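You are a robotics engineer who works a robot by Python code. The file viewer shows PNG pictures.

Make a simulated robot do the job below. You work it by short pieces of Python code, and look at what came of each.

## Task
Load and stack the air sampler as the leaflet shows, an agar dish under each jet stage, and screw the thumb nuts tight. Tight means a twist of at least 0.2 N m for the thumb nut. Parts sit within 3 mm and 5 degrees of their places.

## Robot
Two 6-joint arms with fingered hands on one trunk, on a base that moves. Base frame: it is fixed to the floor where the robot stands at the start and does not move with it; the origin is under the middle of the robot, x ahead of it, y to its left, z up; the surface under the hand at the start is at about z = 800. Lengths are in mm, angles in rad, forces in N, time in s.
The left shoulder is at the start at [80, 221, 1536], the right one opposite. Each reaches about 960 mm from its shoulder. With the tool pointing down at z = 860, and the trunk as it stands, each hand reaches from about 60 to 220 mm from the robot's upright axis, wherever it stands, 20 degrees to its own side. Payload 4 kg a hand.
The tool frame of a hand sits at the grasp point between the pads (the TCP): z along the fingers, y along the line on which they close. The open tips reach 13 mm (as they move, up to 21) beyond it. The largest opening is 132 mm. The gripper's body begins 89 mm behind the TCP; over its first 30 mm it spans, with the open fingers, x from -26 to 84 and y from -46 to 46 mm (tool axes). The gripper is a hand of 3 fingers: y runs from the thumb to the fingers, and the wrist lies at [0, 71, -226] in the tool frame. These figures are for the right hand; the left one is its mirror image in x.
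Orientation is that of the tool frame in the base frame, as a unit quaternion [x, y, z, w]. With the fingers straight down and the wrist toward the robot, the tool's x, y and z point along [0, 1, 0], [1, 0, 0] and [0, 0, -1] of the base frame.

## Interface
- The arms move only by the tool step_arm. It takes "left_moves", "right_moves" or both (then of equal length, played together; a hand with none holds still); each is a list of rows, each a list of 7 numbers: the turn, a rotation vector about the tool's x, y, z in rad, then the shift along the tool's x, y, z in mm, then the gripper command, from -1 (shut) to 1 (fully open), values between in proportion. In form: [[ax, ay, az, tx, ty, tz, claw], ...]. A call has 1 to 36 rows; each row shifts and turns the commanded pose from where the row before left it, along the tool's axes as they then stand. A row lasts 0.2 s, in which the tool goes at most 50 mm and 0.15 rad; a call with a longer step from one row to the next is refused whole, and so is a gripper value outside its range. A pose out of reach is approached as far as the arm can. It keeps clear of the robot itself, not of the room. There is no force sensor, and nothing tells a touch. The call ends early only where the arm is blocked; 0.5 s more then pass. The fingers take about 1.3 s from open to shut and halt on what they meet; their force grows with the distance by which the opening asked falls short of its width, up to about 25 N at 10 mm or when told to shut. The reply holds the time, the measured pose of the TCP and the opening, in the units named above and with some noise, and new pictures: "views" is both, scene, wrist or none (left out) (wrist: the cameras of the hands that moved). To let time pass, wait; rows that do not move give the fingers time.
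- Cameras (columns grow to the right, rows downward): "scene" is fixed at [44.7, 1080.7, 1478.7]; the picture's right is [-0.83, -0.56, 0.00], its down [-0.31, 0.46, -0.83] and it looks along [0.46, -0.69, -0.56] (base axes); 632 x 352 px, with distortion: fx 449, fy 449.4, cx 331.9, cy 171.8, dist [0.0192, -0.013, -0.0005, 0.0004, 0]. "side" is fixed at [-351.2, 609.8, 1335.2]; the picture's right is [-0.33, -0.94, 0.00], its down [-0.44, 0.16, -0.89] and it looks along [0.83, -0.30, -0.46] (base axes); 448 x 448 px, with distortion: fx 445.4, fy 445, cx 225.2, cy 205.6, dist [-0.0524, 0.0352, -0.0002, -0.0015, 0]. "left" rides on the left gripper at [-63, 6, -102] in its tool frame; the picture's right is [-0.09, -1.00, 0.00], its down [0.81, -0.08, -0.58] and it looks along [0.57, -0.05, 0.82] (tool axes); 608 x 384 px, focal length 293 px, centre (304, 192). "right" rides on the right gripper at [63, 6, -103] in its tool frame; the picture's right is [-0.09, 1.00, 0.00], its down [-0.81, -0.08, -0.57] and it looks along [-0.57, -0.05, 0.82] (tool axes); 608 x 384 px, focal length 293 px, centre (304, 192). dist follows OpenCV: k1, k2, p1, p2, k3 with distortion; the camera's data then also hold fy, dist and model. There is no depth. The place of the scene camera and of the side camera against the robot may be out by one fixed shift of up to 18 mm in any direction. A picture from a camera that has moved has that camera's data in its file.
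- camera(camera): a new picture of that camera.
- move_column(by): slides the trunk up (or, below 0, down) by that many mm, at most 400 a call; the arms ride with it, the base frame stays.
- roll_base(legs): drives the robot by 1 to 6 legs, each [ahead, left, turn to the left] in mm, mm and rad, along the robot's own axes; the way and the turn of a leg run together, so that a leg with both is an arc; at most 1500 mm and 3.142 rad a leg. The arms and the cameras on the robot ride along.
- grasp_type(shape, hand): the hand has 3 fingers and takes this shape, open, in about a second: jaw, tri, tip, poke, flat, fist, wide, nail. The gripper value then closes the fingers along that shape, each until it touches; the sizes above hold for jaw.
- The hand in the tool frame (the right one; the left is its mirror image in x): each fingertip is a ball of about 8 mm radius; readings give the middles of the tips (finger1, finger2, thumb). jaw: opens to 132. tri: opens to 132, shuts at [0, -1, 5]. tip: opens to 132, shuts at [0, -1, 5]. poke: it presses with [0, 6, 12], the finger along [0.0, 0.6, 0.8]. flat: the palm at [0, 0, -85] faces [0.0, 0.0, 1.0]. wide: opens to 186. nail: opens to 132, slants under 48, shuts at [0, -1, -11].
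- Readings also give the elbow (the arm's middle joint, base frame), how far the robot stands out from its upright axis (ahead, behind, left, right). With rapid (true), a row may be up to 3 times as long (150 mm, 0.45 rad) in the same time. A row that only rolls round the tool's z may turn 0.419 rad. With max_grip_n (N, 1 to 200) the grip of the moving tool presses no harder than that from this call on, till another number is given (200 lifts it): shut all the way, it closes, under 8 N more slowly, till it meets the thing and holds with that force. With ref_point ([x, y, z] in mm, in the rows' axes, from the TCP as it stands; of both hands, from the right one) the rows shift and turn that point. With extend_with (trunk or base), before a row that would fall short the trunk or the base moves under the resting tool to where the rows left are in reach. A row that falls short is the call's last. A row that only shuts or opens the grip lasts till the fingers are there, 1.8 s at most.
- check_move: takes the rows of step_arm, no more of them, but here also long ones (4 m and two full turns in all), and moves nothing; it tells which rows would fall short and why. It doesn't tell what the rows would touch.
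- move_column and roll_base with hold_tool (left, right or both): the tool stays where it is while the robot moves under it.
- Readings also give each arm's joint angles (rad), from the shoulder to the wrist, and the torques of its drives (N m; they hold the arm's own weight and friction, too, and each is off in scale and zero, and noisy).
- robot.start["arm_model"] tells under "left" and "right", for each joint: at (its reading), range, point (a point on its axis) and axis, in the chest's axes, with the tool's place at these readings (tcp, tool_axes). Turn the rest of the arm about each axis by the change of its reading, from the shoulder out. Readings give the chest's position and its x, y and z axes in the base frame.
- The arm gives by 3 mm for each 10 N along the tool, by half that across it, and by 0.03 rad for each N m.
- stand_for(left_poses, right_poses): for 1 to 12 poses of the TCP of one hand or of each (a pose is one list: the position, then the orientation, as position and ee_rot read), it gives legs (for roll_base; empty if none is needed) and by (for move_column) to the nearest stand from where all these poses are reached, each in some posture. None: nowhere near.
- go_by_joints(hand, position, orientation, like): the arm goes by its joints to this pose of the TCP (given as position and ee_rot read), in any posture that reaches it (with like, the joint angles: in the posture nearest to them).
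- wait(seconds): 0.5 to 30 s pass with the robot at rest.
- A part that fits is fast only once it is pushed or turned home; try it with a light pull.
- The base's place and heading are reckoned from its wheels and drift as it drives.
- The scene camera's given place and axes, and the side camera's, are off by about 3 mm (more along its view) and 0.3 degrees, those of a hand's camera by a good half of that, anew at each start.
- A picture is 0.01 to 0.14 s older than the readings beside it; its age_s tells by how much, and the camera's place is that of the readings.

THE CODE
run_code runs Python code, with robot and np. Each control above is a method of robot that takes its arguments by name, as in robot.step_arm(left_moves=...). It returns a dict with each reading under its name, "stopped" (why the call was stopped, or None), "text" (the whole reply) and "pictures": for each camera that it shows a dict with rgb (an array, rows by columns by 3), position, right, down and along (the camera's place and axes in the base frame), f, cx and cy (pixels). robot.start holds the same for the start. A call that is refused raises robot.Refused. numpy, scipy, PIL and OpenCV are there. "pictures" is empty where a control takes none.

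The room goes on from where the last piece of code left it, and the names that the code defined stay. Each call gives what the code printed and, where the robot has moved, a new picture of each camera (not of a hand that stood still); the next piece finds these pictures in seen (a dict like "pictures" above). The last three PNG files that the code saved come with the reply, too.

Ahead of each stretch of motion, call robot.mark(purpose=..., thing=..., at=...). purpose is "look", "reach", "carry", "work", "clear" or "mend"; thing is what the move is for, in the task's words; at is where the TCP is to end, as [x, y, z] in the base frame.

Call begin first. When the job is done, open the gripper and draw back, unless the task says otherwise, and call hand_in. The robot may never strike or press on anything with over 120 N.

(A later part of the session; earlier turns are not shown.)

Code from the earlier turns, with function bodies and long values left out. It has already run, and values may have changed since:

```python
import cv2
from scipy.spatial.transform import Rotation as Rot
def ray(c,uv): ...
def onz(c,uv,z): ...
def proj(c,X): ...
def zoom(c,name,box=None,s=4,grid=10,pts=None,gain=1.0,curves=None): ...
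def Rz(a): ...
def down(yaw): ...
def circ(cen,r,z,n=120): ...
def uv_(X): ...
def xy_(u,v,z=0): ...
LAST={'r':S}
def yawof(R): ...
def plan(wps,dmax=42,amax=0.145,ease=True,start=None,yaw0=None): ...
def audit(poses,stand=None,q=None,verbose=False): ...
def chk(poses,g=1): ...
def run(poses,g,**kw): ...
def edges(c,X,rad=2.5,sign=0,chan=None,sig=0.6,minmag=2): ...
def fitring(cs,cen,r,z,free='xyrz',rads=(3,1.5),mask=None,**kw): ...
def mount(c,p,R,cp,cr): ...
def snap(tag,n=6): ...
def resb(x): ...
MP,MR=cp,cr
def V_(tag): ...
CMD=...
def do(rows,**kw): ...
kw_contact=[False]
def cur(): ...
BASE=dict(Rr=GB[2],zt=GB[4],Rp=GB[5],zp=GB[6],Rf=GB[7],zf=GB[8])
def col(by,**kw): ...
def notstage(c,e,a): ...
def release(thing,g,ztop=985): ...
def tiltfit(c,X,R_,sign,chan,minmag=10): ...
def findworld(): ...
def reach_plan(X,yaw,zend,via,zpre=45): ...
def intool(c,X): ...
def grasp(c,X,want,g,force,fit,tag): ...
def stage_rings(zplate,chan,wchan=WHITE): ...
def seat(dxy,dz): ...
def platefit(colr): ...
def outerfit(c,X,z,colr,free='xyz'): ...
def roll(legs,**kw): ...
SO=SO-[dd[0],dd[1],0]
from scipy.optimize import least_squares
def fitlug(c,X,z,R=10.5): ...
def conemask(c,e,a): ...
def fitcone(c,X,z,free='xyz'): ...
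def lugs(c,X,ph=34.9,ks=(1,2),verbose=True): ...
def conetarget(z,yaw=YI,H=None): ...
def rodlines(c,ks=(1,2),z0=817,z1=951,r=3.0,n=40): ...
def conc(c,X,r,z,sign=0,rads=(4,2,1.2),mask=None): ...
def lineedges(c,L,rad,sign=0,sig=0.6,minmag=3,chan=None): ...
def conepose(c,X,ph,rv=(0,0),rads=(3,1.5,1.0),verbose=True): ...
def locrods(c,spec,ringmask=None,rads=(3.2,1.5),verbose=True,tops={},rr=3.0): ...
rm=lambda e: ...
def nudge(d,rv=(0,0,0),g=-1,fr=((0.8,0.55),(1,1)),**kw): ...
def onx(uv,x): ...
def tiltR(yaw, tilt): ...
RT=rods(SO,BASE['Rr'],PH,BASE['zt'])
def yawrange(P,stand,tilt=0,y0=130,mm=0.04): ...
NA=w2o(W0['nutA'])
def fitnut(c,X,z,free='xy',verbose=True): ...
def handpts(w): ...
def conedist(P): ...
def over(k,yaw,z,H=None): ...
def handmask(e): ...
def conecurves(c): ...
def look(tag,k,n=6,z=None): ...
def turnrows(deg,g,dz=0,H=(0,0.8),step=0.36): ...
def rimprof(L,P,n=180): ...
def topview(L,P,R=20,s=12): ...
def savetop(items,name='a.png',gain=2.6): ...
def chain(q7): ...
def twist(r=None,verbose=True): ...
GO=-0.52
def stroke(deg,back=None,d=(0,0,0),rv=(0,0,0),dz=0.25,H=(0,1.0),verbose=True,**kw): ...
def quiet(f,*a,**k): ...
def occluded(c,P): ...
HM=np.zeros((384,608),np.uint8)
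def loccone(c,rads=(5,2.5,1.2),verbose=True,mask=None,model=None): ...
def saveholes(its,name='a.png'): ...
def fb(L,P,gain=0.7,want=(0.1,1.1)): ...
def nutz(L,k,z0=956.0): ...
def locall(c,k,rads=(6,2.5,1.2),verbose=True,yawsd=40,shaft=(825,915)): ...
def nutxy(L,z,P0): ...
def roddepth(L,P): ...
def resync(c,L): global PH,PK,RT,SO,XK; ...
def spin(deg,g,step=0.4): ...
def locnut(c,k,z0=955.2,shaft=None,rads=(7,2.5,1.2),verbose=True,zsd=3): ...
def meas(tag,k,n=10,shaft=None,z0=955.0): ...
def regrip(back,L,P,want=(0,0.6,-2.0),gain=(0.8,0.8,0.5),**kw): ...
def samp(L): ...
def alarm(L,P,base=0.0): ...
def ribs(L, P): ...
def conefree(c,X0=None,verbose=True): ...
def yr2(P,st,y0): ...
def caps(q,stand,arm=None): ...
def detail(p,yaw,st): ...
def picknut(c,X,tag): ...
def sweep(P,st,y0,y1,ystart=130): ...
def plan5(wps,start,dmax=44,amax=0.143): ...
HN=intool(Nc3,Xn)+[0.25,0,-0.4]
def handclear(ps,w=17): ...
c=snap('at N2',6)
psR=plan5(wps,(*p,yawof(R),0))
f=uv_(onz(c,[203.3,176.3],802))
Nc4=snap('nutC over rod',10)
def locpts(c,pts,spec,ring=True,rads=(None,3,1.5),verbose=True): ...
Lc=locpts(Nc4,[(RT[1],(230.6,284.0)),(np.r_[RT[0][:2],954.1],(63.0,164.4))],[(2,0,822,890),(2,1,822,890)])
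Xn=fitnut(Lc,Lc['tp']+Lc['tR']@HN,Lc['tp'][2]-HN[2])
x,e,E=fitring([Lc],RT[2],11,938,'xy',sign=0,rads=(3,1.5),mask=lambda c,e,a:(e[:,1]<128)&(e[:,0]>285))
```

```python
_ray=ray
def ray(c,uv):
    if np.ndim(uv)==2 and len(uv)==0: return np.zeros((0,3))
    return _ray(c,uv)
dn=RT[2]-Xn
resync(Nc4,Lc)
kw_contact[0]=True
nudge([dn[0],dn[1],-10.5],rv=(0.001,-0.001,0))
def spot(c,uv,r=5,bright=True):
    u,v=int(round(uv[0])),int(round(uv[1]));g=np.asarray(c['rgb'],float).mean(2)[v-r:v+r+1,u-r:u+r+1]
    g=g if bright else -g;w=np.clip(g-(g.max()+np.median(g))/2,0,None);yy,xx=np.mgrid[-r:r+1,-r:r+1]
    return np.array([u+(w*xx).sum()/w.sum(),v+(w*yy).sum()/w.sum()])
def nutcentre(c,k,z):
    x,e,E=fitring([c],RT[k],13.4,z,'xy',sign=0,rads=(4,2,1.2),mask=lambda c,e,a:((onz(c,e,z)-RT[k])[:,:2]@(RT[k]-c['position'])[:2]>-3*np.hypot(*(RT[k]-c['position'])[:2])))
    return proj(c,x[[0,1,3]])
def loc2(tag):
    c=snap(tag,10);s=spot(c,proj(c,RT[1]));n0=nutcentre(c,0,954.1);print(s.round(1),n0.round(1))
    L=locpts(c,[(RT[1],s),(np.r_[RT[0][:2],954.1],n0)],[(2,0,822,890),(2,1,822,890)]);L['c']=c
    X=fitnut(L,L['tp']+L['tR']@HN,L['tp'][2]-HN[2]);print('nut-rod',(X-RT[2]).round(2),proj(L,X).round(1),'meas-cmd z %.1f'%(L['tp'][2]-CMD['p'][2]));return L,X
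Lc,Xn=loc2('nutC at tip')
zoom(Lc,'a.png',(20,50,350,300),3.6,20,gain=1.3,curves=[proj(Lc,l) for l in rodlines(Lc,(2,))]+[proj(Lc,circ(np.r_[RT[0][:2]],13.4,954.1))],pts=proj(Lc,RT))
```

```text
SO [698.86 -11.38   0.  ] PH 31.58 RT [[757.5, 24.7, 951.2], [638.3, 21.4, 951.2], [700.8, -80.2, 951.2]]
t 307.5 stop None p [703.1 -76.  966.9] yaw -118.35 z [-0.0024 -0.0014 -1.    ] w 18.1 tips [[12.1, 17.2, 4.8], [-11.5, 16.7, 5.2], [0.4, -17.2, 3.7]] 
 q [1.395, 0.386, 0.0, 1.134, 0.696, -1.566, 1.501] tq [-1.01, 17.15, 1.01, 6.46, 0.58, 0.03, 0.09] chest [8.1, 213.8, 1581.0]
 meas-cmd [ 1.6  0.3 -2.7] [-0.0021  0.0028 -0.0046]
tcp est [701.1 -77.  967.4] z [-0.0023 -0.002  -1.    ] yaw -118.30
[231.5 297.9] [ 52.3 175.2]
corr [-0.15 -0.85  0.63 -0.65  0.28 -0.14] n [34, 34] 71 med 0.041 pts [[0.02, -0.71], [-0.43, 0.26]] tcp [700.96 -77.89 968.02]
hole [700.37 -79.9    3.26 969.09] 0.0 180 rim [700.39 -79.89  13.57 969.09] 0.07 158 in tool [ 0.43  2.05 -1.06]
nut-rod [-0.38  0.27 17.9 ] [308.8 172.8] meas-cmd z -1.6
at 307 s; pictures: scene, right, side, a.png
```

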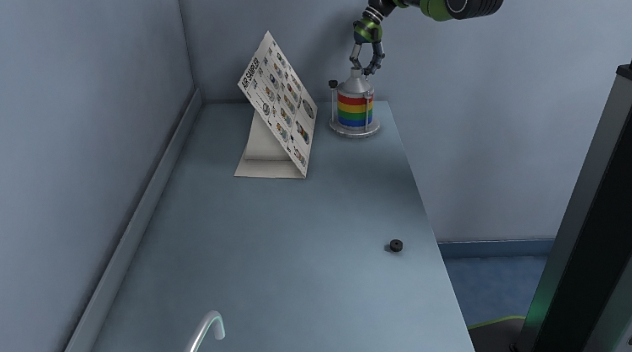

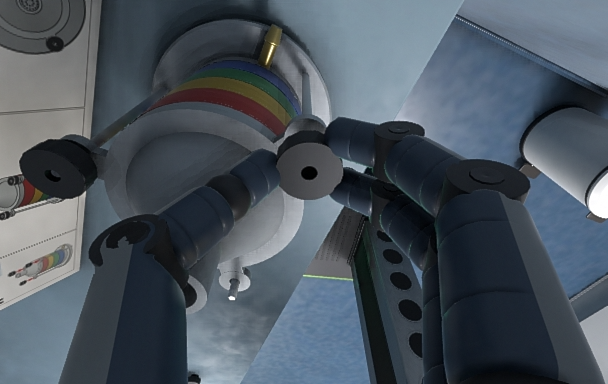

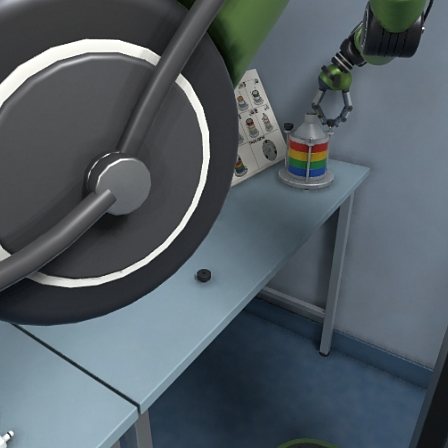

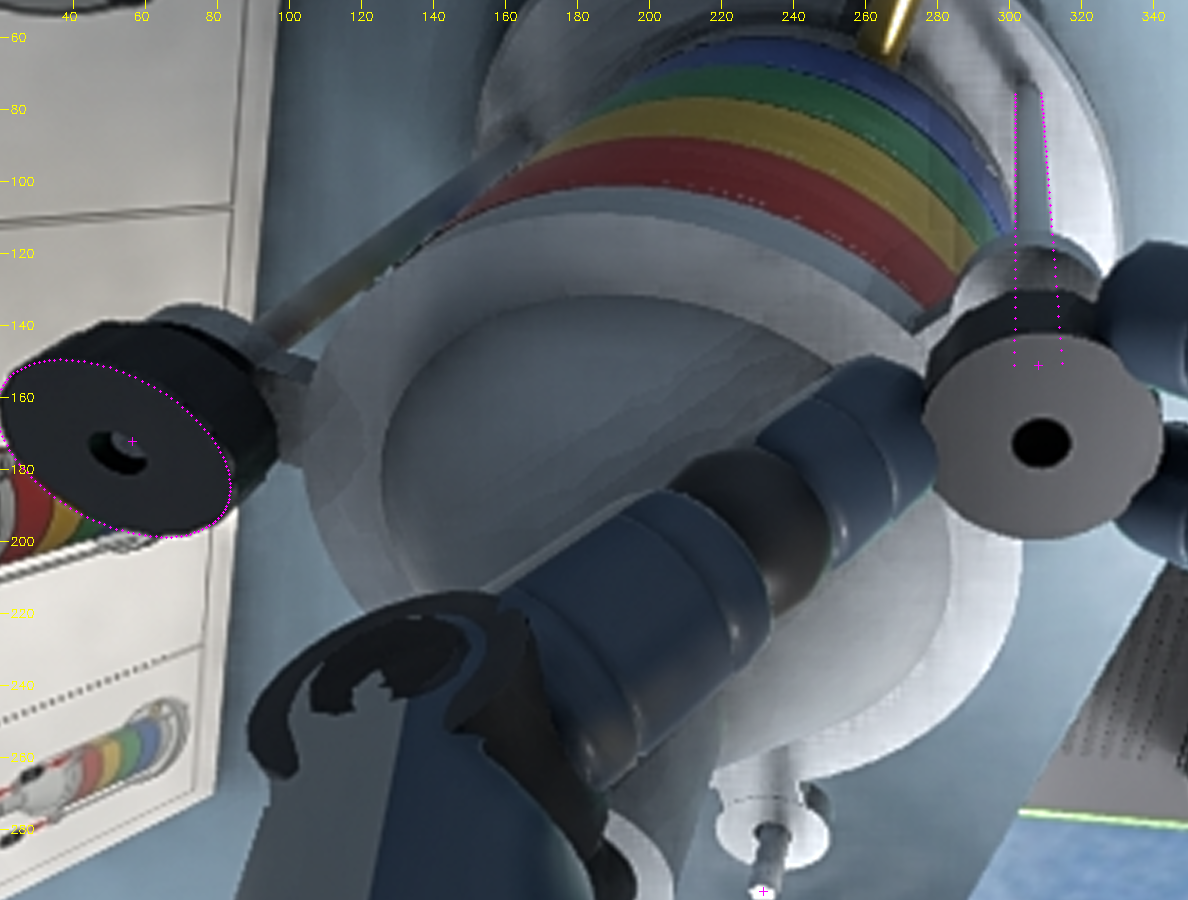

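```python
nudge([0.3,-0.25,-12.0],fr=((1,0.3),(1,0.7),(1,1)))
Lc,Xn=loc2('nutC on thread');twist()
P=nutxy(Lc,957.5,Xn);print(roddepth(Lc,P));savetop([(Lc,P)],gain=1.8)
```

```text
t 308.5 stop None p [701.4 -77.  955.1] yaw -118.35 z [-0.0024 -0.0014 -1.    ] w 18.0 tips [[12.1, 17.2, 4.8], [-11.5, 16.7, 5.2], [0.4, -17.2, 3.7]] 
 q [1.395, 0.393, 0.0, 1.089, 0.696, -1.536, 1.477] tq [-0.18, 18.01, 1.37, 7.44, 0.8, -0.07, 0.1] chest [8.5, 213.5, 1581.4]
 meas-cmd [-0.4 -0.5 -2.5] [-0.0021  0.0028 -0.0046]
tcp est [700.3 -78.1 954.6] z [-0.0026 -0.0019 -1.    ] yaw -118.35
[227.3 314.1] [ 32.2 188.9]
corr [ 0.39  0.33  1.52 -1.31 -0.08  2.95] n [34, 34] 70 med 0.069 pts [[-0.07, -0.8], [-0.43, 0.35]] tcp [700.7  -77.8  956.13]
hole [700.4  -79.85   3.26 957.21] 0.05 180 rim [700.4  -79.93  13.61 957.21] 0.07 155 in tool [ 0.71  1.95 -1.07]
nut-rod [-0.35  0.32  6.02] [308.5 172.2] meas-cmd z -1.4
dtau [ 0.51 -0.58  0.03] M [ 0.56 -0.42 -0.31] weights [0.04 0.4  0.97] twist -0.18 Fx~-1.9
(np.float64(6.79988279623842), np.int64(78))
at 308 s; pictures: scene, right, side, a.png
```

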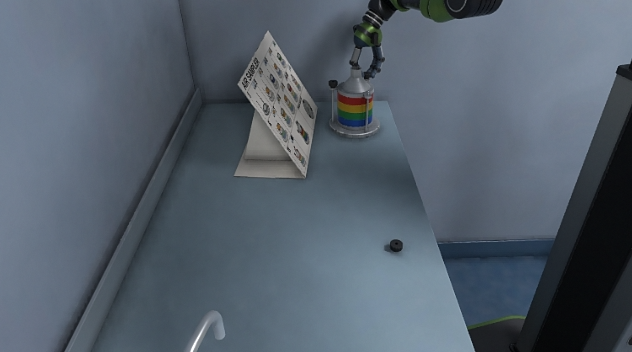

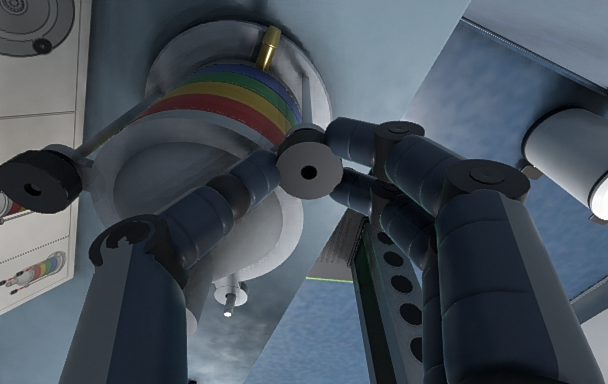

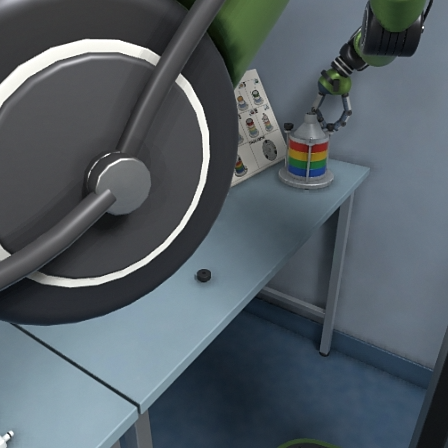

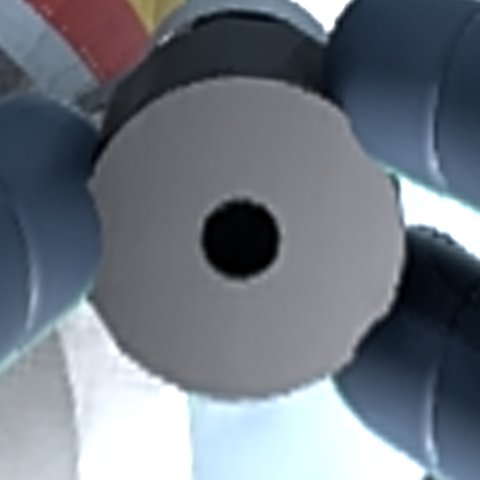

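```python
print(LAST['r']["right joints allow a turn about the tool's z of"])
CMD['p']=Lc['c']['tp'].copy()
def turnabout(deg,g,H,dz=0,step=0.36):
    rows=turnrows(deg,g,dz,H,step)
    for r in rows: r[3:5]=[float(v) for v in (Rz(-r[2]*0.45)@np.array([r[3],r[4],0]))[:2]]
    return rows
S2=76
rows=[[0,0,0,0,0,1.0,-1]]+turnabout(S2,-1,(0.6,2.0),0.2)
print(robot.check_move(right_moves=rows)['text'].split('\n')[0])
robot.mark(purpose='work',thing='thumb nut',at=[float(v) for v in CMD['p']])
do(rows,views='none');twist()
L,P=meas('C s1',2,z0=957.5)
zoom(L,'a.png',None,2,20,gain=1.4,curves=conecurves(L))
```

```text
[1.396, -4.712]
every row is in reach
t 310.0 stop None p [703.4 -79.9 954.4] yaw 165.78 z [ 0.0032  0.0025 -1.    ] w 18.2 tips [[12.1, 17.2, 4.8], [-11.5, 16.7, 5.2], [0.4, -17.2, 3.7]] 
 q [1.29, 0.19, 0.0, 1.375, 0.166, -0.881, 2.892] tq [-1.22, 15.4, 1.53, 8.36, 0.47, 1.15, 0.19] chest [7.7, 213.2, 1581.7]
 meas-cmd [ 1.1 -0.1  1. ] [ 0.0018 -0.0028 -0.0023]
dtau [0.48 0.41 0.12] M [ 0.52 -0.39 -0.17] weights [-0.51  0.1   1.29] twist -0.05 Fx~-1.7
C s1 t 310.0 z 957.47 depth 6.98 tool [ 1.49  1.93 -2.64] twist -0.05 yaw 165.76 lag -0.15 sampler -0.00 [-1.1 -0.3 -0. ] tips [[12.1, 17.2], [-11.5, 16.7], [0.4, -17.2]]
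at 310 s; pictures: scene, right, side, a.png
```

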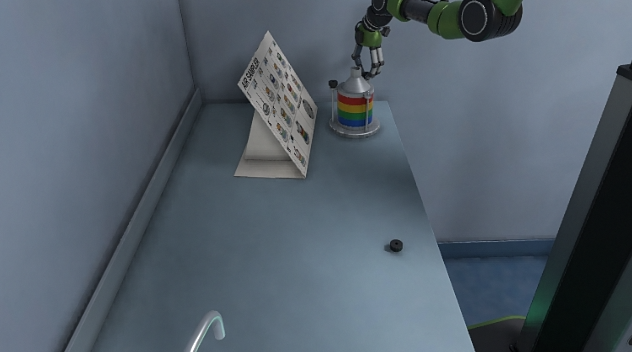

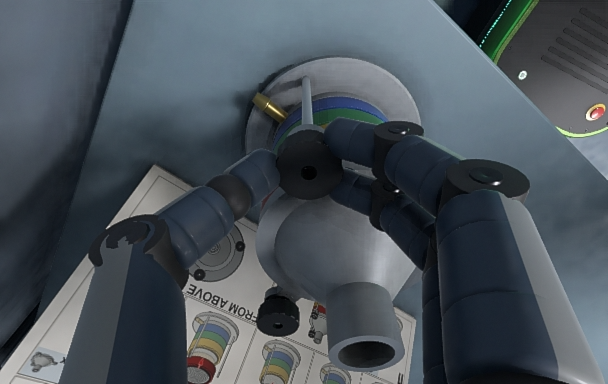

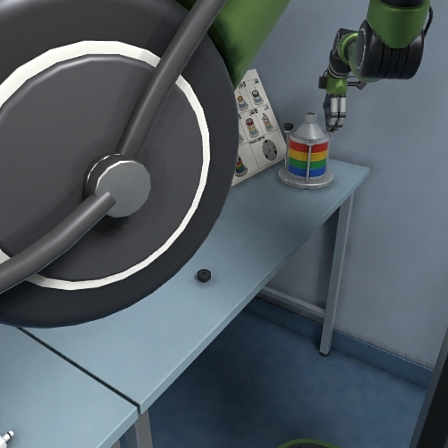

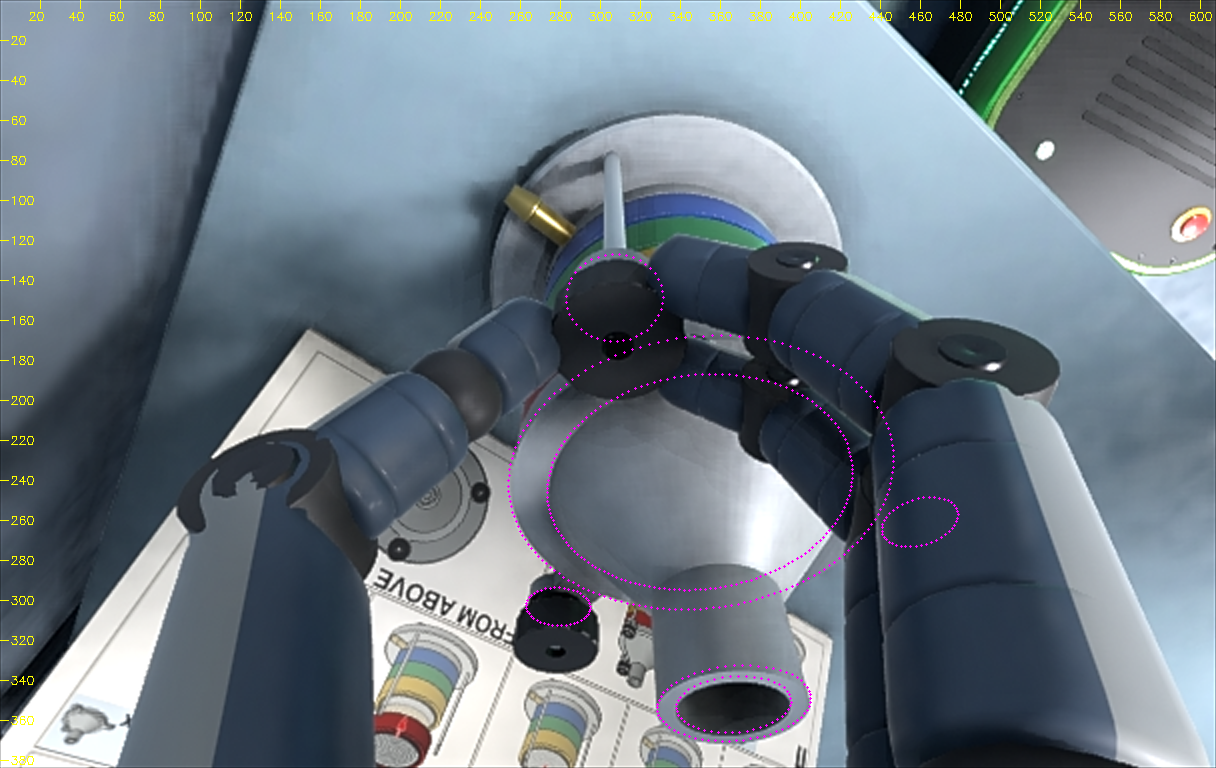

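```python
def mkmask(op):
    M=np.zeros((384,608),np.uint8);a,b=(28,36) if op else (0,0)
    cv2.fillPoly(M,[np.array([(52-a,384),(84-a,240),(116-a,208),(158-a,204),(202-a*.7,166),(248-a*.6,141),(284,148),(284,192),(242,238),(195,274),(195,384)],np.int32)],1)
    cv2.fillPoly(M,[np.array([(316,110),(428+b,113),(472+b,148),(538+b,162),(608,330-3*b),(608,384),(412,384),(412,277),(366,238),(322,208),(330,160)],np.int32)],1)
    cv2.circle(M,(307,167),42,1,-1);return M
HM=mkmask(True)
ZN={0:954.1}
def locS(c,k,z0,others=None,rads=(6,2.5,1.2),verbose=False,shaft=(822,890),zsd=0.7):
    """hand against base rim, rod k and nuts; returns camera, nut top"""
    others=others if others is not None else [j for j in ZN if j!=k]
    p0,R0_=c['tp'],c['tR'];x=np.r_[np.zeros(6),z0]
    mk=lambda x:mount(c,p0+x[:3],Rot.from_rotvec(x[3:6]*1e-3).as_matrix()@R0_,MP,MR)
    def vis(e):
        ii=np.clip(np.nan_to_num(e).round().astype(int),0,[607,383]);return HM[ii[:,1],ii[:,0]]==0
    for rad in rads:
        cc=mk(x);E=[];EL=[]
        P=np.array([RT[k][0],RT[k][1],x[6]]);Q=circ(P,13.35,x[6],180);e,ok=edges(cc,Q,rad,sign=0,minmag=4,sig=0.5)
        a,b=((Q-P)@cc['tR'][:,:2]/13.35).T;en=e[ok&(a<-0.4)&(b<0.55)]
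        Q=circ(P,3.3,x[6],60);e,ok=edges(cc,Q,min(rad,4),sign=1,minmag=3,sig=0.5);eh=e[ok&((Q-P)@cc['tR'][:,0]<0.5)]
        for j in others:
            C=np.r_[RT[j][:2],ZN[j]]
            if (C-cc['position'])@cc['along']<30: continue
            Q=circ(C,13.35,C[2],120);e,ok=edges(cc,Q,rad,sign=1,minmag=6,sig=0.5);v=(C-cc['position'])[:2];v/=np.linalg.norm(v)
            E.append((C,13.35,e[ok&((Q-C)[:,:2]@v>2)&vis(e)&~occluded(cc,Q)]))
        Q=circ(SO,BASE['Rf'],BASE['zf'],240);e,ok=edges(cc,Q,min(rad,1.5),sign=0,minmag=5);v=cc['position'][:2]-SO[:2]
        er=e[ok&((Q[:,:2]-SO[:2])@v/np.linalg.norm(v)>25)&vis(e)] if rad<3 else np.zeros((0,2))
        if shaft and np.linalg.norm(v)>70:
            for sd in (0,1):
                Ln=rodlines(cc,(k,),*shaft,n=36)[sd];e,ok,_,_=lineedges(cc,Ln,min(rad,3),minmag=5);EL.append((sd,e[ok]))
        def f(x):
            cc=mk(x);out=[]
            for C,r,e in E+[(np.r_[P[:2],x[6]],13.35,en),(np.r_[P[:2],x[6]],3.3,eh),(np.r_[SO[:2],BASE['zf']],BASE['Rf'],er)]:
                if len(e): out.append((np.hypot(*(onz(cc,e,C[2])[:,:2]-C[:2]).T)-r)*110/max(60,np.linalg.norm(cc['position']-C)))
            for sd,e in EL:
                if len(e):
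                    d=ray(cc,e)[:,:2];d/=np.linalg.norm(d,axis=1)[:,None];v=RT[k][:2]-cc['position'][:2]
                    out.append(0.6*(v[0]*d[:,1]-v[1]*d[:,0]-3*(1 if sd==0 else -1)))
            f.out=out;out=np.concatenate(out);sc=0.1 if rad<3 else 0.6
            return np.r_[x[:3]/[6,6,0.7],x[3:6]/[1.5,1.5,30],(x[6]-z0)/zsd,np.sign(out)*np.sqrt(np.log1p((out/sc)**2))*0.5]
        x=least_squares(f,x).x;f(x)
    cc=mk(x);P=np.array([RT[k][0],RT[k][1],x[6]]);cc['c']=c
    if verbose: print('corr',x[:6].round(2),'nut z %.2f'%x[6],'tool',intool(cc,P).round(2),'n',[len(o) for o in f.out],'med',[round(float(np.median(np.abs(o))),2) for o in f.out])
    return cc,P
def meas(tag,k,z0,n=8,**kw):
    c=quiet(snap,tag,n);L,P=locS(c,k,z0,**kw);r=LAST['r']
    print(tag,'t %.1f z %.2f'%(r['time'],P[2]),'depth %.2f'%roddepth(L,P)[0],'tool',intool(L,P).round(2),'twist %.2f'%twist(r,False),'yaw %.1f lag %.2f sampler %.2f'%(yawof(c['tR']),(yawof(c['tR'])-yawof(CMD['R'])+180)%360-180,samp(L)),(c['tp']-L['tp']).round(1),'tips',np.array(r['right_fingertips'])[:,1].tolist(),r['stopped'] or '')
    return L,P
L,P=locS(V_('C s1'),2,957.5,verbose=True)
def back(deg,e=(0,0,0)):
    """open, swing back; e: shift in the tool axes as they stand at the end"""
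    rows=[[0,0,0,0,0,0,GO]]+spin(-deg,GO);rows[-1][3:6]=[float(v) for v in Rz(rows[-1][2]*0.55)@np.array(e,float)];return rows
GO=-0.5
e=Rz(np.radians(S2))@(intool(L,P)-[0,0,-2.0])-[0.5,0.7,0];print(e)
quiet(do,back(S2,e),views='none')
L,P=meas('C b1',2,957.5,verbose=True);HC_=[(L,P)]
zoom(L,'a.png',(0,40,400,330),3,20,gain=1.3,curves=[proj(L,l) for l in rodlines(L,(2,))]+[proj(L,circ(RT[0],13.35,954.1)),proj(L,circ(P,13.35,P[2]))],pts=proj(L,RT))
```

```text
corr [1.12 0.35 0.79 1.53 0.89 3.16] nut z 958.30 tool [ 1.53  1.93 -2.7 ] n [54, 47, 33, 87, 36, 30] med [0.04, 0.03, 0.03, 0.05, 0.03, 0.03]
[-2.00002698  1.25387289 -0.70138615]
Traceback (most recent call last):
  File "code159", line 55, in <module>
    quiet(do,back(S2,e),views='none')
    ~~~~~^^^^^^^^^^^^^^^^^^^^^^^^^^^^
  File "code123", line 4, in quiet
    with contextlib.redirect_stdout(io.StringIO()): return f(*a,**k)
                                                           ~^^^^^^^^
  File "code48", line 5, in do
    r=robot.step_arm(right_moves=rows,**kw);LAST['r']=r;show(r)
Refused: row 5 steps farther than a row can; nothing moved
at 310 s; pictures: scene, side
```

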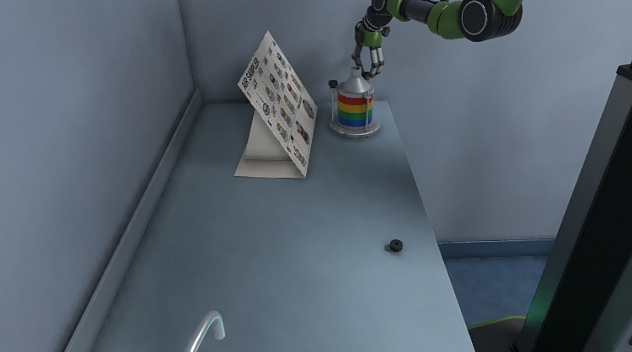

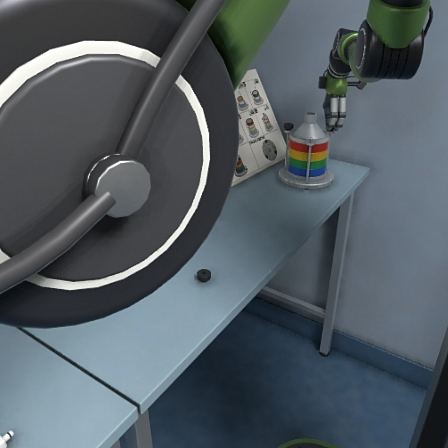

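```python
def back(deg,e=(0,0,0),step=0.415):
    """open, swing back; e: shift in the tool axes as they stand at the end"""
    rows=spin(-deg,GO,step);n=len(rows);a=rows[0][2];e=np.array(e,float);e*=min(1,1.0*n/max(1e-6,np.linalg.norm(e)))
    for i,r in enumerate(rows): r[3:6]=[float(v) for v in Rz(a*(n-i-0.45))@e/n]
    return [[0,0,0,0,0,0,GO]]+rows
quiet(do,back(S2,e),views='none')
L,P=meas('C b1',2,957.5,verbose=True);HC_=[(L,P)]
zoom(L,'a.png',(0,40,400,330),3,20,gain=1.3,curves=[proj(L,l) for l in rodlines(L,(2,))]+[proj(L,circ(RT[0],13.35,954.1)),proj(L,circ(P,13.35,P[2]))],pts=proj(L,RT))
```

```text
corr [ 0.28 -0.99 -0.06 -0.26 -0.79 -2.69] nut z 958.14 tool [ 0.69  0.75 -2.85] n [33, 50, 33, 71, 36, 36] med [0.03, 0.07, 0.09, 0.02, 0.03, 0.05]
C b1 t 312.5 z 958.14 depth 5.34 tool [ 0.69  0.75 -2.85] twist -0.32 yaw -118.3 lag -0.24 sampler 0.15 [-0.3  1.   0.1] tips [24.7, 24.2, -25.7]
at 312 s; pictures: scene, right, side, a.png
```

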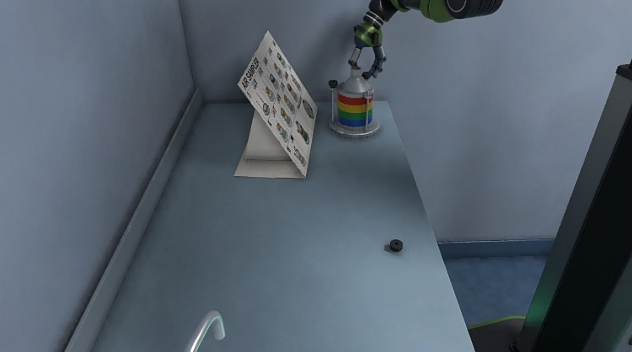

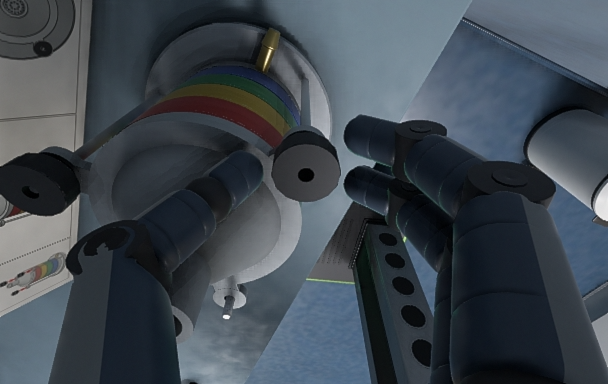

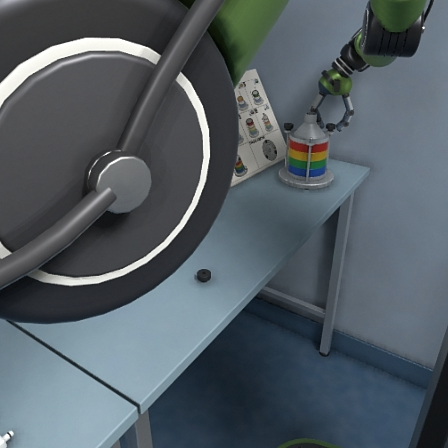

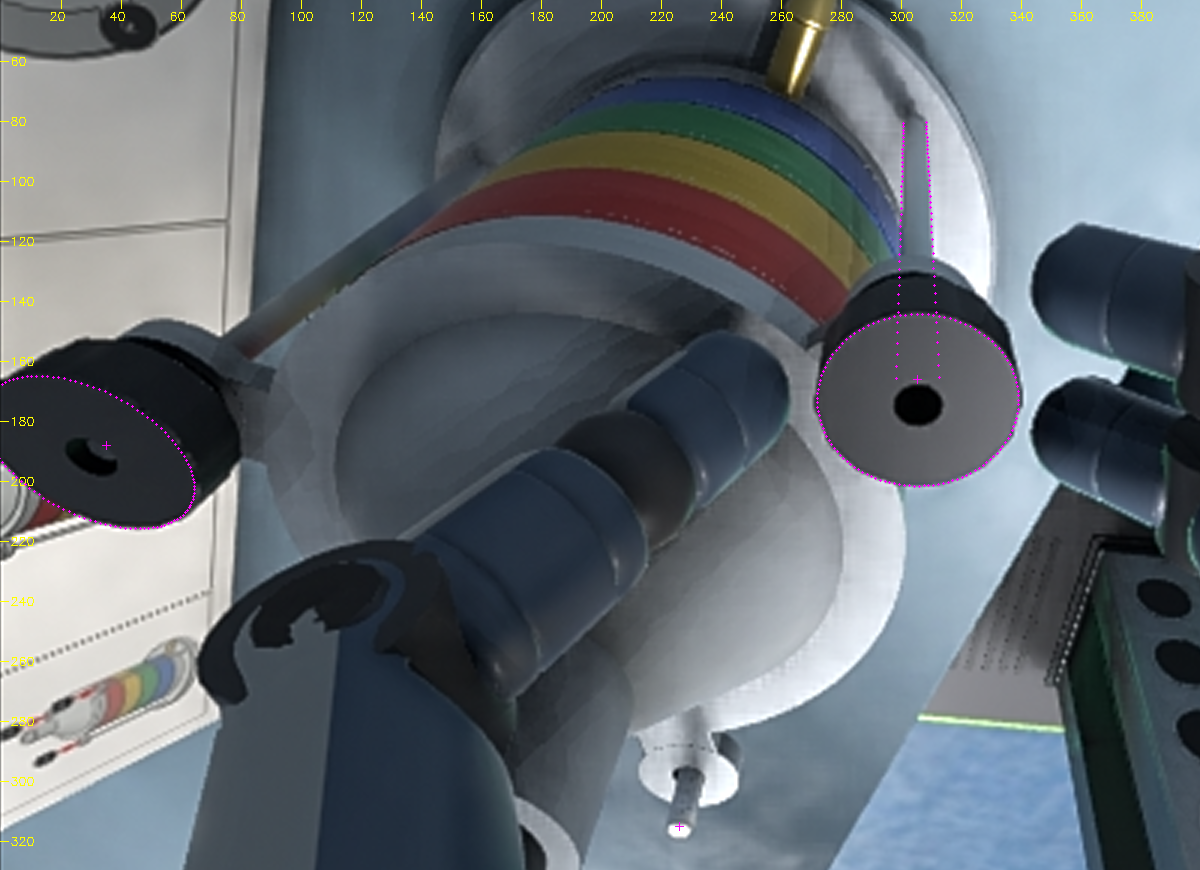

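```python
def rundown(k,S,n,H,name,want=(0.6,0.7,-2.3),**kw):
    for i in range(n):
        L,P=H[-1];err=intool(L,P)-want;pre=[]
        if np.hypot(err[0],err[1])>1.0: pre=[[0,0,0,*map(float,err),GO]];err=err*0
        quiet(do,pre+[[0,0,0,0,0,0,-1]]+spin(S,-1,0.415)+back(S,err*0.6),views='none',max_grip_n=8)
        L,P=meas('%s b%d'%(name,len(H)+1),k,P[2]-S/360,**kw);H.append((L,P))
        if abs(samp(L))>1.0 or LAST['r']['stopped'] or np.hypot(*(intool(L,P)-want)[:2])>2.5: print('halt');break
rundown(2,S2,7,HC_,'C')
savetop(HC_[-3:],gain=1.8)
```

```text
C b2 t 316.3 z 957.96 depth 6.42 tool [ 0.49  1.3  -2.73] twist -0.23 yaw -118.3 lag -0.17 sampler 0.16 [-0.8 -0.  -0.3] tips [23.2, 24.6, -25.7] 
C b3 t 320.2 z 957.75 depth 6.08 tool [ 0.72  1.08 -1.98] twist -0.31 yaw -118.3 lag -0.19 sampler 0.11 [-0.4  0.6 -0.1] tips [23.2, 25.2, -25.1] 
C b4 t 324.0 z 957.66 depth 5.93 tool [ 0.78 -0.21 -1.59] twist -0.21 yaw -118.4 lag -0.34 sampler 0.15 [ 0.6 -0.  -0.5] tips [23.2, 25.2, -26.3] 
C b5 t 328.0 z 957.40 depth 6.01 tool [ 0.12  0.68 -1.66] twist -0.28 yaw -118.4 lag -0.29 sampler 0.25 [-0.3  0.5 -0.7] tips [24.8, 24.0, -24.8] 
C b6 t 331.8 z 957.15 depth 5.61 tool [ 0.74  1.34 -2.37] twist -0.42 yaw -118.4 lag -0.27 sampler 0.13 [ 0.3 -0.  -1.2] tips [24.6, 24.0, -24.8] 
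C b7 t 335.7 z 957.12 depth 4.94 tool [ 0.41  0.62 -1.92] twist -0.26 yaw -118.3 lag -0.24 sampler -0.00 [-0.2 -0.  -1.5] tips [24.6, 24.3, -24.8] 
C b8 t 339.7 z 957.16 depth 5.35 tool [ 0.55  0.46 -2.46] twist -0.21 yaw -118.4 lag -0.27 sampler 0.17 [ 0.5  0.1 -0.4] tips [24.6, 24.2, -25.3]
at 340 s; pictures: scene, side, a.png
```

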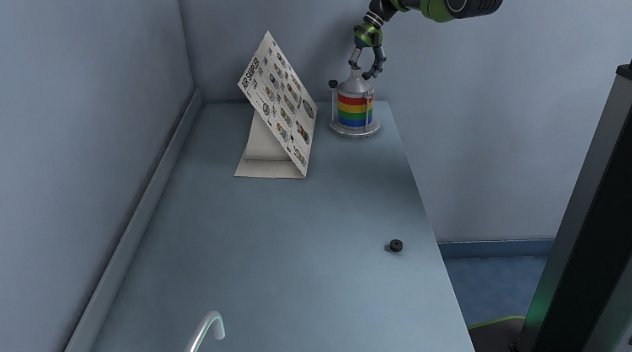

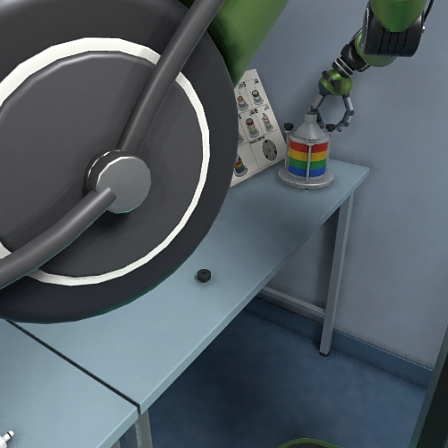

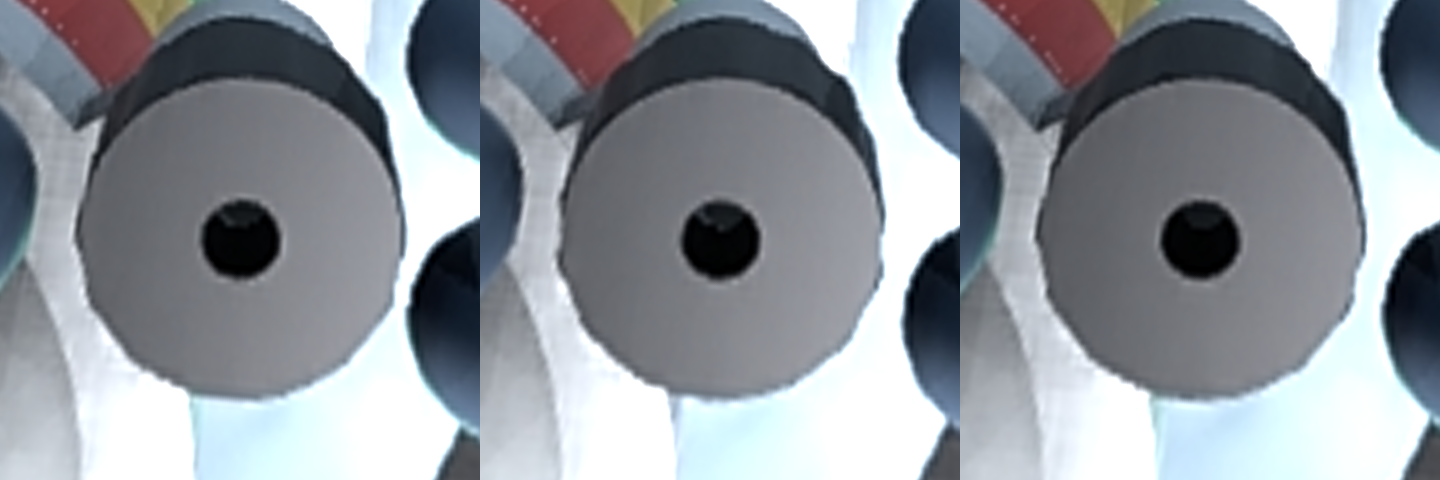

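```python
rundown(2,S2,9,HC_,'C')
savetop(HC_[-3:],gain=1.8);saveholes(HC_[-6:],'b.png')
def conetilt(L):
    x=conefree(L,verbose=False);return x
for L,P in HC_[::2]+[HC_[-1]]: print(L['tag'],conetilt(L).round(2))
```

```text
C b9 t 343.7 z 956.78 depth 4.95 tool [ 0.41  0.56 -1.84] twist -0.35 yaw -118.3 lag -0.21 sampler 0.31 [-0.  -0.2 -0.7] tips [25.5, 24.2, -24.9] 
C b10 t 347.8 z 956.55 depth 4.97 tool [ 0.28  0.45 -2.51] twist -0.28 yaw -118.4 lag -0.28 sampler 0.03 [-0.4 -0.2  0. ] tips [23.9, 23.8, -26.0] 
C b11 t 351.7 z 956.62 depth 4.84 tool [ 1.31  0.83 -1.95] twist -0.28 yaw -118.2 lag -0.15 sampler 0.22 [ 0.3  0.6 -0.2] tips [24.4, 24.3, -26.0] 
C b12 t 356.1 z 956.20 depth 4.41 tool [ 0.58  0.94 -2.51] twist -0.34 yaw -118.3 lag -0.21 sampler 0.28 [ 0.2 -0.1 -0.8] tips [24.2, 24.3, -25.0] 
C b13 t 359.9 z 956.02 depth 4.36 tool [-0.13  0.81 -2.27] twist -0.34 yaw -118.3 lag -0.17 sampler 0.14 [-0.4 -0.4 -0.4] tips [25.0, 24.3, -25.6] 
C b14 t 364.2 z 955.62 depth 4.39 tool [ 0.84  1.05 -1.51] twist -0.20 yaw -118.2 lag -0.15 sampler -0.04 [-0.3  0.3 -1. ] tips [25.0, 24.3, -24.9] 
C b15 t 368.0 z 955.76 depth 3.82 tool [ 0.74  0.51 -2.23] twist -0.28 yaw -118.1 lag 0.01 sampler 0.29 [-0.1 -0.4 -0.2] tips [23.6, 24.2, -25.9] 
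C b16 t 371.9 z 955.50 depth 3.69 tool [ 0.51  0.42 -1.89] twist -0.27 yaw -118.4 lag -0.28 sampler -0.05 [ 0.1 -0.1 -0.5] tips [25.1, 25.5, -26.4] 
C b17 t 375.8 z 955.46 depth 3.33 tool [ 0.73  0.26 -1.76] twist -0.20 yaw -118.2 lag -0.13 sampler 0.21 [0.1 0.  0.1] tips [24.0, 25.5, -25.2] 
C b1 [699.03 -10.64 938.32  -9.79  15.  ]
C b3 [699.06 -10.66 938.26 -10.61  15.19]
C b5 [699.09 -10.66 938.34 -10.72  16.16]
C b7 [698.96 -10.58 938.2  -10.94  15.05]
C b9 [699.02 -10.58 938.32 -10.62  15.02]
C b11 [698.94 -10.56 938.18 -13.15  14.53]
C b13 [699.04 -10.62 938.3  -10.74  16.  ]
C b15 [699.09 -10.55 937.99  -9.57  11.3 ]
C b17 [699.28 -10.61 937.75  -7.47   8.52]
C b17 [699.28 -10.61 937.75  -7.47   8.52]
at 376 s; pictures: scene, side, a.png, b.png
```

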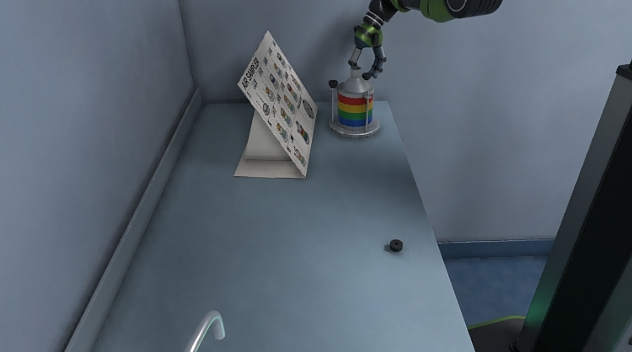

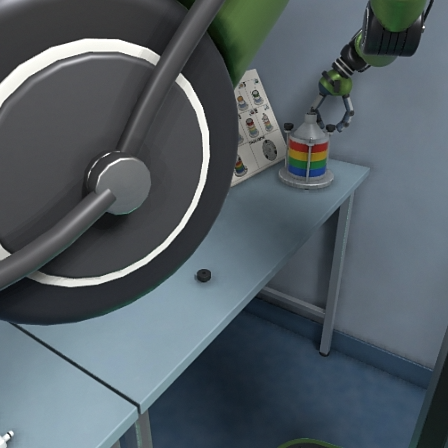

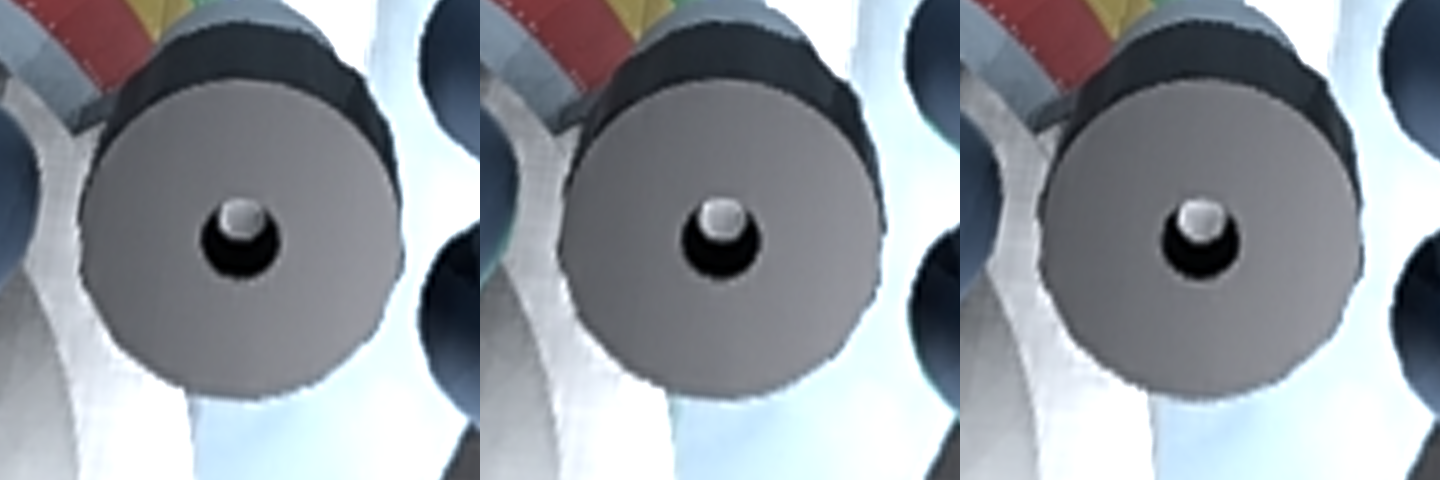

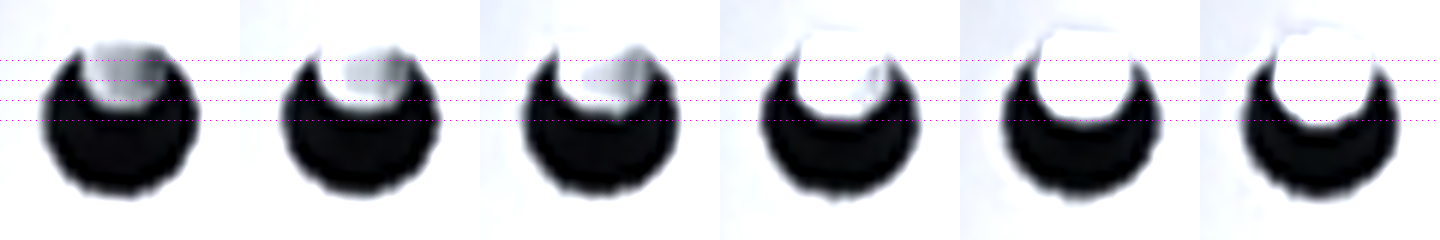

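```python
def lugz(L):
    x=conefree(L,verbose=False);n=Rot.from_rotvec([x[3]*1e-3,x[4]*1e-3,0]).as_matrix()[:,2]
    h=[x[2]-(RT[k][:2]-x[:2])@n[:2] for k in range(3)];print('   cone',x[:3].round(2),'normal',(n[:2]*1e3).round(1),'lugs',np.round(h,2));return h
lugz(HC_[0][0]);lugz(HC_[-1][0])
for i in range(4):
    rundown(2,S2,1,HC_,'C');h=lugz(HC_[-1][0])
    if h[2]-h[0]<0.35: break
savetop(HC_[-3:],gain=1.8)
```

```text
cone [699.03 -10.64 938.32] normal [15.   9.8] lugs [937.09 938.91 938.97]
   cone [699.28 -10.61 937.75] normal [8.5 7.5] lugs [936.99 938.03 938.26]
C b18 t 379.9 z 955.17 depth 3.35 tool [ 0.13  0.59 -2.63] twist -0.19 yaw -118.4 lag -0.27 sampler 0.08 [-0.3 -0.1  0.3] tips [24.0, 23.6, -25.2] 
   cone [699.52 -10.79 937.72] normal [7.3 7. ] lugs [937.05 937.95 938.2 ]
C b19 t 384.2 z 955.04 depth 2.84 tool [ 1.29  0.71 -2.21] twist -0.38 yaw -118.2 lag -0.10 sampler 0.25 [ 0.2  0.5 -0.1] tips [24.8, 23.6, -24.9] 
   cone [699.41 -10.73 937.5 ] normal [4.7 5.2] lugs [937.04 937.62 937.86]
C b20 t 388.1 z 954.77 depth 2.85 tool [ 0.97  1.05 -1.87] twist -0.36 yaw -118.2 lag -0.13 sampler 0.14 [-0.2  0.3 -0.4] tips [23.5, 23.6, -26.3] 
   cone [699.45 -10.77 937.42] normal [4.2 3.8] lugs [937.04 937.55 937.68]
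C b21 t 392.4 z 954.72 depth 2.56 tool [ 1.06  0.86 -1.64] twist -0.18 yaw -118.2 lag -0.09 sampler 0.16 [-0.4  0.2 -0.3] tips [25.1, 23.6, -26.3] 
   cone [699.38 -10.72 937.33] normal [1.8 3.2] lugs [937.11 937.34 937.55]
at 392 s; pictures: scene, side, a.png
```

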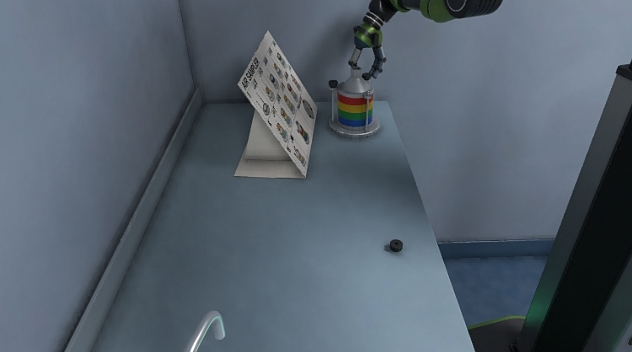

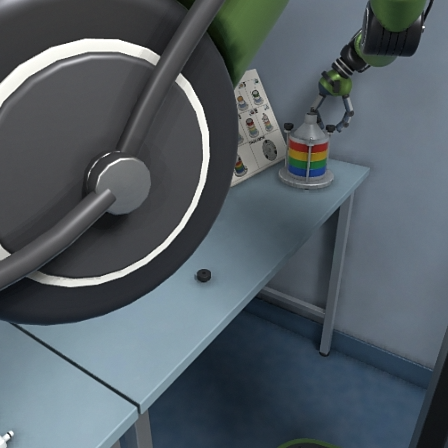

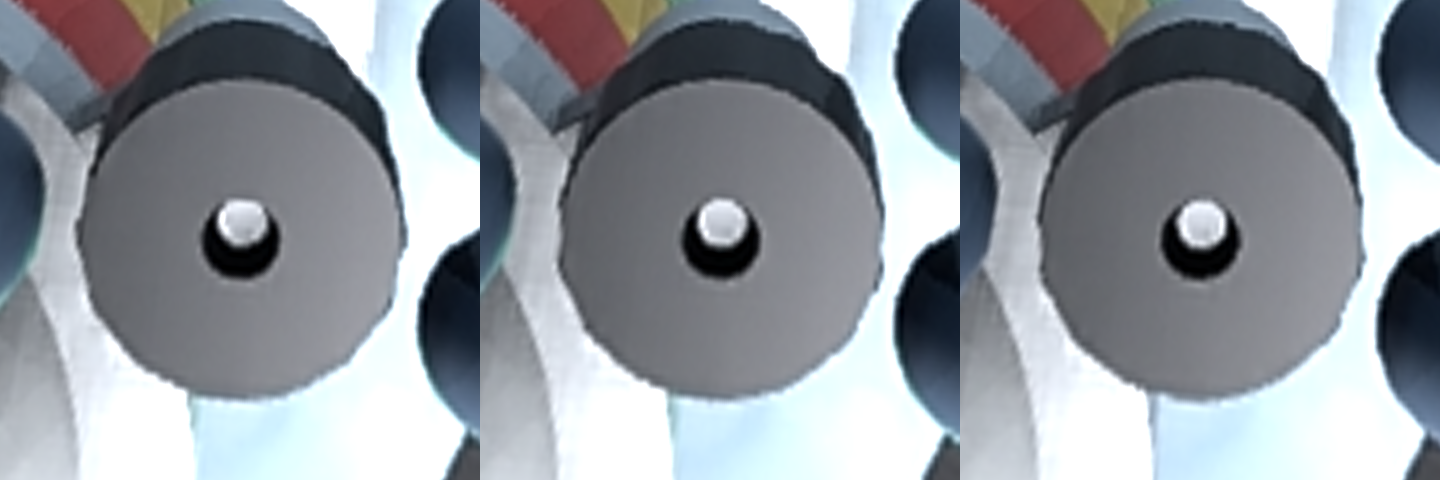

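```python
ZN[2]=954.2
L,P=HC_[-1];CMD['p']=L['c']['tp'].copy();p,R=cur();print(p,yawof(R),R[:,2],L['tR'][:,2])
na=NA+[2,1,0];print(uv_(na),proj(Nc4,na))
na2=onz(Nc4,[194.3,373.5],815);print(na2)
YA=-92
ps=plan([(p[0],p[1],990,-118),(*xy_(200,62,1022),-116),(*xy_(330,60,1005),-112),(*xy_(600,85,925),-102),(na[0]+10,na[1]-14,885,YA-2),(na[0],na[1],862,YA)],dmax=47,yaw0=-118)
audit(ps+[(np.array([na[0],na[1],817.]),down(YA))],verbose=True);handclear(ps[:9],26);chk(ps+[(np.array([na[0],na[1],817.]),down(YA))],-0.25)
```

```text
[699.86060951 -78.70355711 952.74630381] -118.08756300039079 [ 3.93892785e-04  6.36444129e-04 -9.99999720e-01] [ 7.25760438e-04  7.82719656e-04 -9.99999430e-01]
[746. 100. 817.] [192.44924365 376.79020806]
[348.11147625 412.70317394 815.        ]
[130.  98. 975.] -118 [ 1.39  0.37  1.18  0.69 -1.59  1.52] 0.0 186 63
[ 148.   87. 1008.] -117 [ 1.4   0.31  1.37  0.7  -1.7   1.59] 0.0 213 81
[ 186.   68. 1021.] -116 [ 1.41  0.19  1.56  0.71 -1.77  1.62] 0.0 240 118
[ 228.   57. 1021.] -115 [ 1.39  0.08  1.7   0.71 -1.8   1.63] 0.0 253 159
[ 272.   57. 1015.] -114 [ 1.34 -0.02  1.8   0.71 -1.78  1.65] 0.0 255 201
[ 315.   59. 1008.] -112 [ 1.28 -0.12  1.88  0.71 -1.74  1.67] 0.0 254 243
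[358.  61. 999.] -111 [ 1.2  -0.21  1.94  0.7  -1.69  1.69] 0.0 253 285
[401.  64. 989.] -110 [ 1.1  -0.29  1.98  0.69 -1.61  1.71] 0.0 250 326
[443.  68. 976.] -108 [ 0.98 -0.36  2.    0.68 -1.5   1.75] 0.0 246 367
[485.  72. 963.] -107 [ 0.84 -0.42  2.    0.67 -1.38  1.81] 0.0 241 407
[527.  77. 949.] -105 [ 0.66 -0.45  1.98  0.65 -1.25  1.9 ] 0.0 241 447
[568.  82. 935.] -103 [ 0.47 -0.47  1.94  0.62 -1.12  2.01] 0.0 248 487
[610.  86. 922.] -102 [ 0.27 -0.46  1.9   0.57 -0.99  2.14] 0.0 250 512
[653.  91. 912.] -99 [ 0.08 -0.43  1.85  0.51 -0.9   2.29] 0.0 258 505
[695.  97. 901.] -97 [-0.09 -0.38  1.78  0.44 -0.83  2.42] 0.0 273 496
[734. 100. 880.] -93 [-0.22 -0.31  1.67  0.41 -0.76  2.49] 0.0 289 492
[746. 100. 862.] -92 [-0.26 -0.28  1.59  0.42 -0.71  2.48] 0.0 291 491
[746. 100. 817.] -92 [-0.26 -0.23  1.41  0.5  -0.59  2.38] 0.0 277 491
n 18 margin 0.21 leaflet 186 wall 63 ikerr 0.000 q_end [-0.26 -0.23  1.41  0.5  -0.59  2.38]
[(8, 62, 82, 0), (13, 85, 79, 34), (29, 107, 62, 63), (58, 127, 52, 91), (84, 149, 54, 121), (100, 173, 67, 155), (124, 184, 90, 189), (153, 202, 120, 221), (183, 225, 151, 253)]
right hand would fall short: row 12, 13, 14, 15, 16 (row 12: the arm would meet the robot's body; short by 29.0 mm and 0.017 rad; another posture of the arm reaches the last pose; with extend_with the robot looks for a place from which the rows are in reach)
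at 392 s; pictures: scene, side
```

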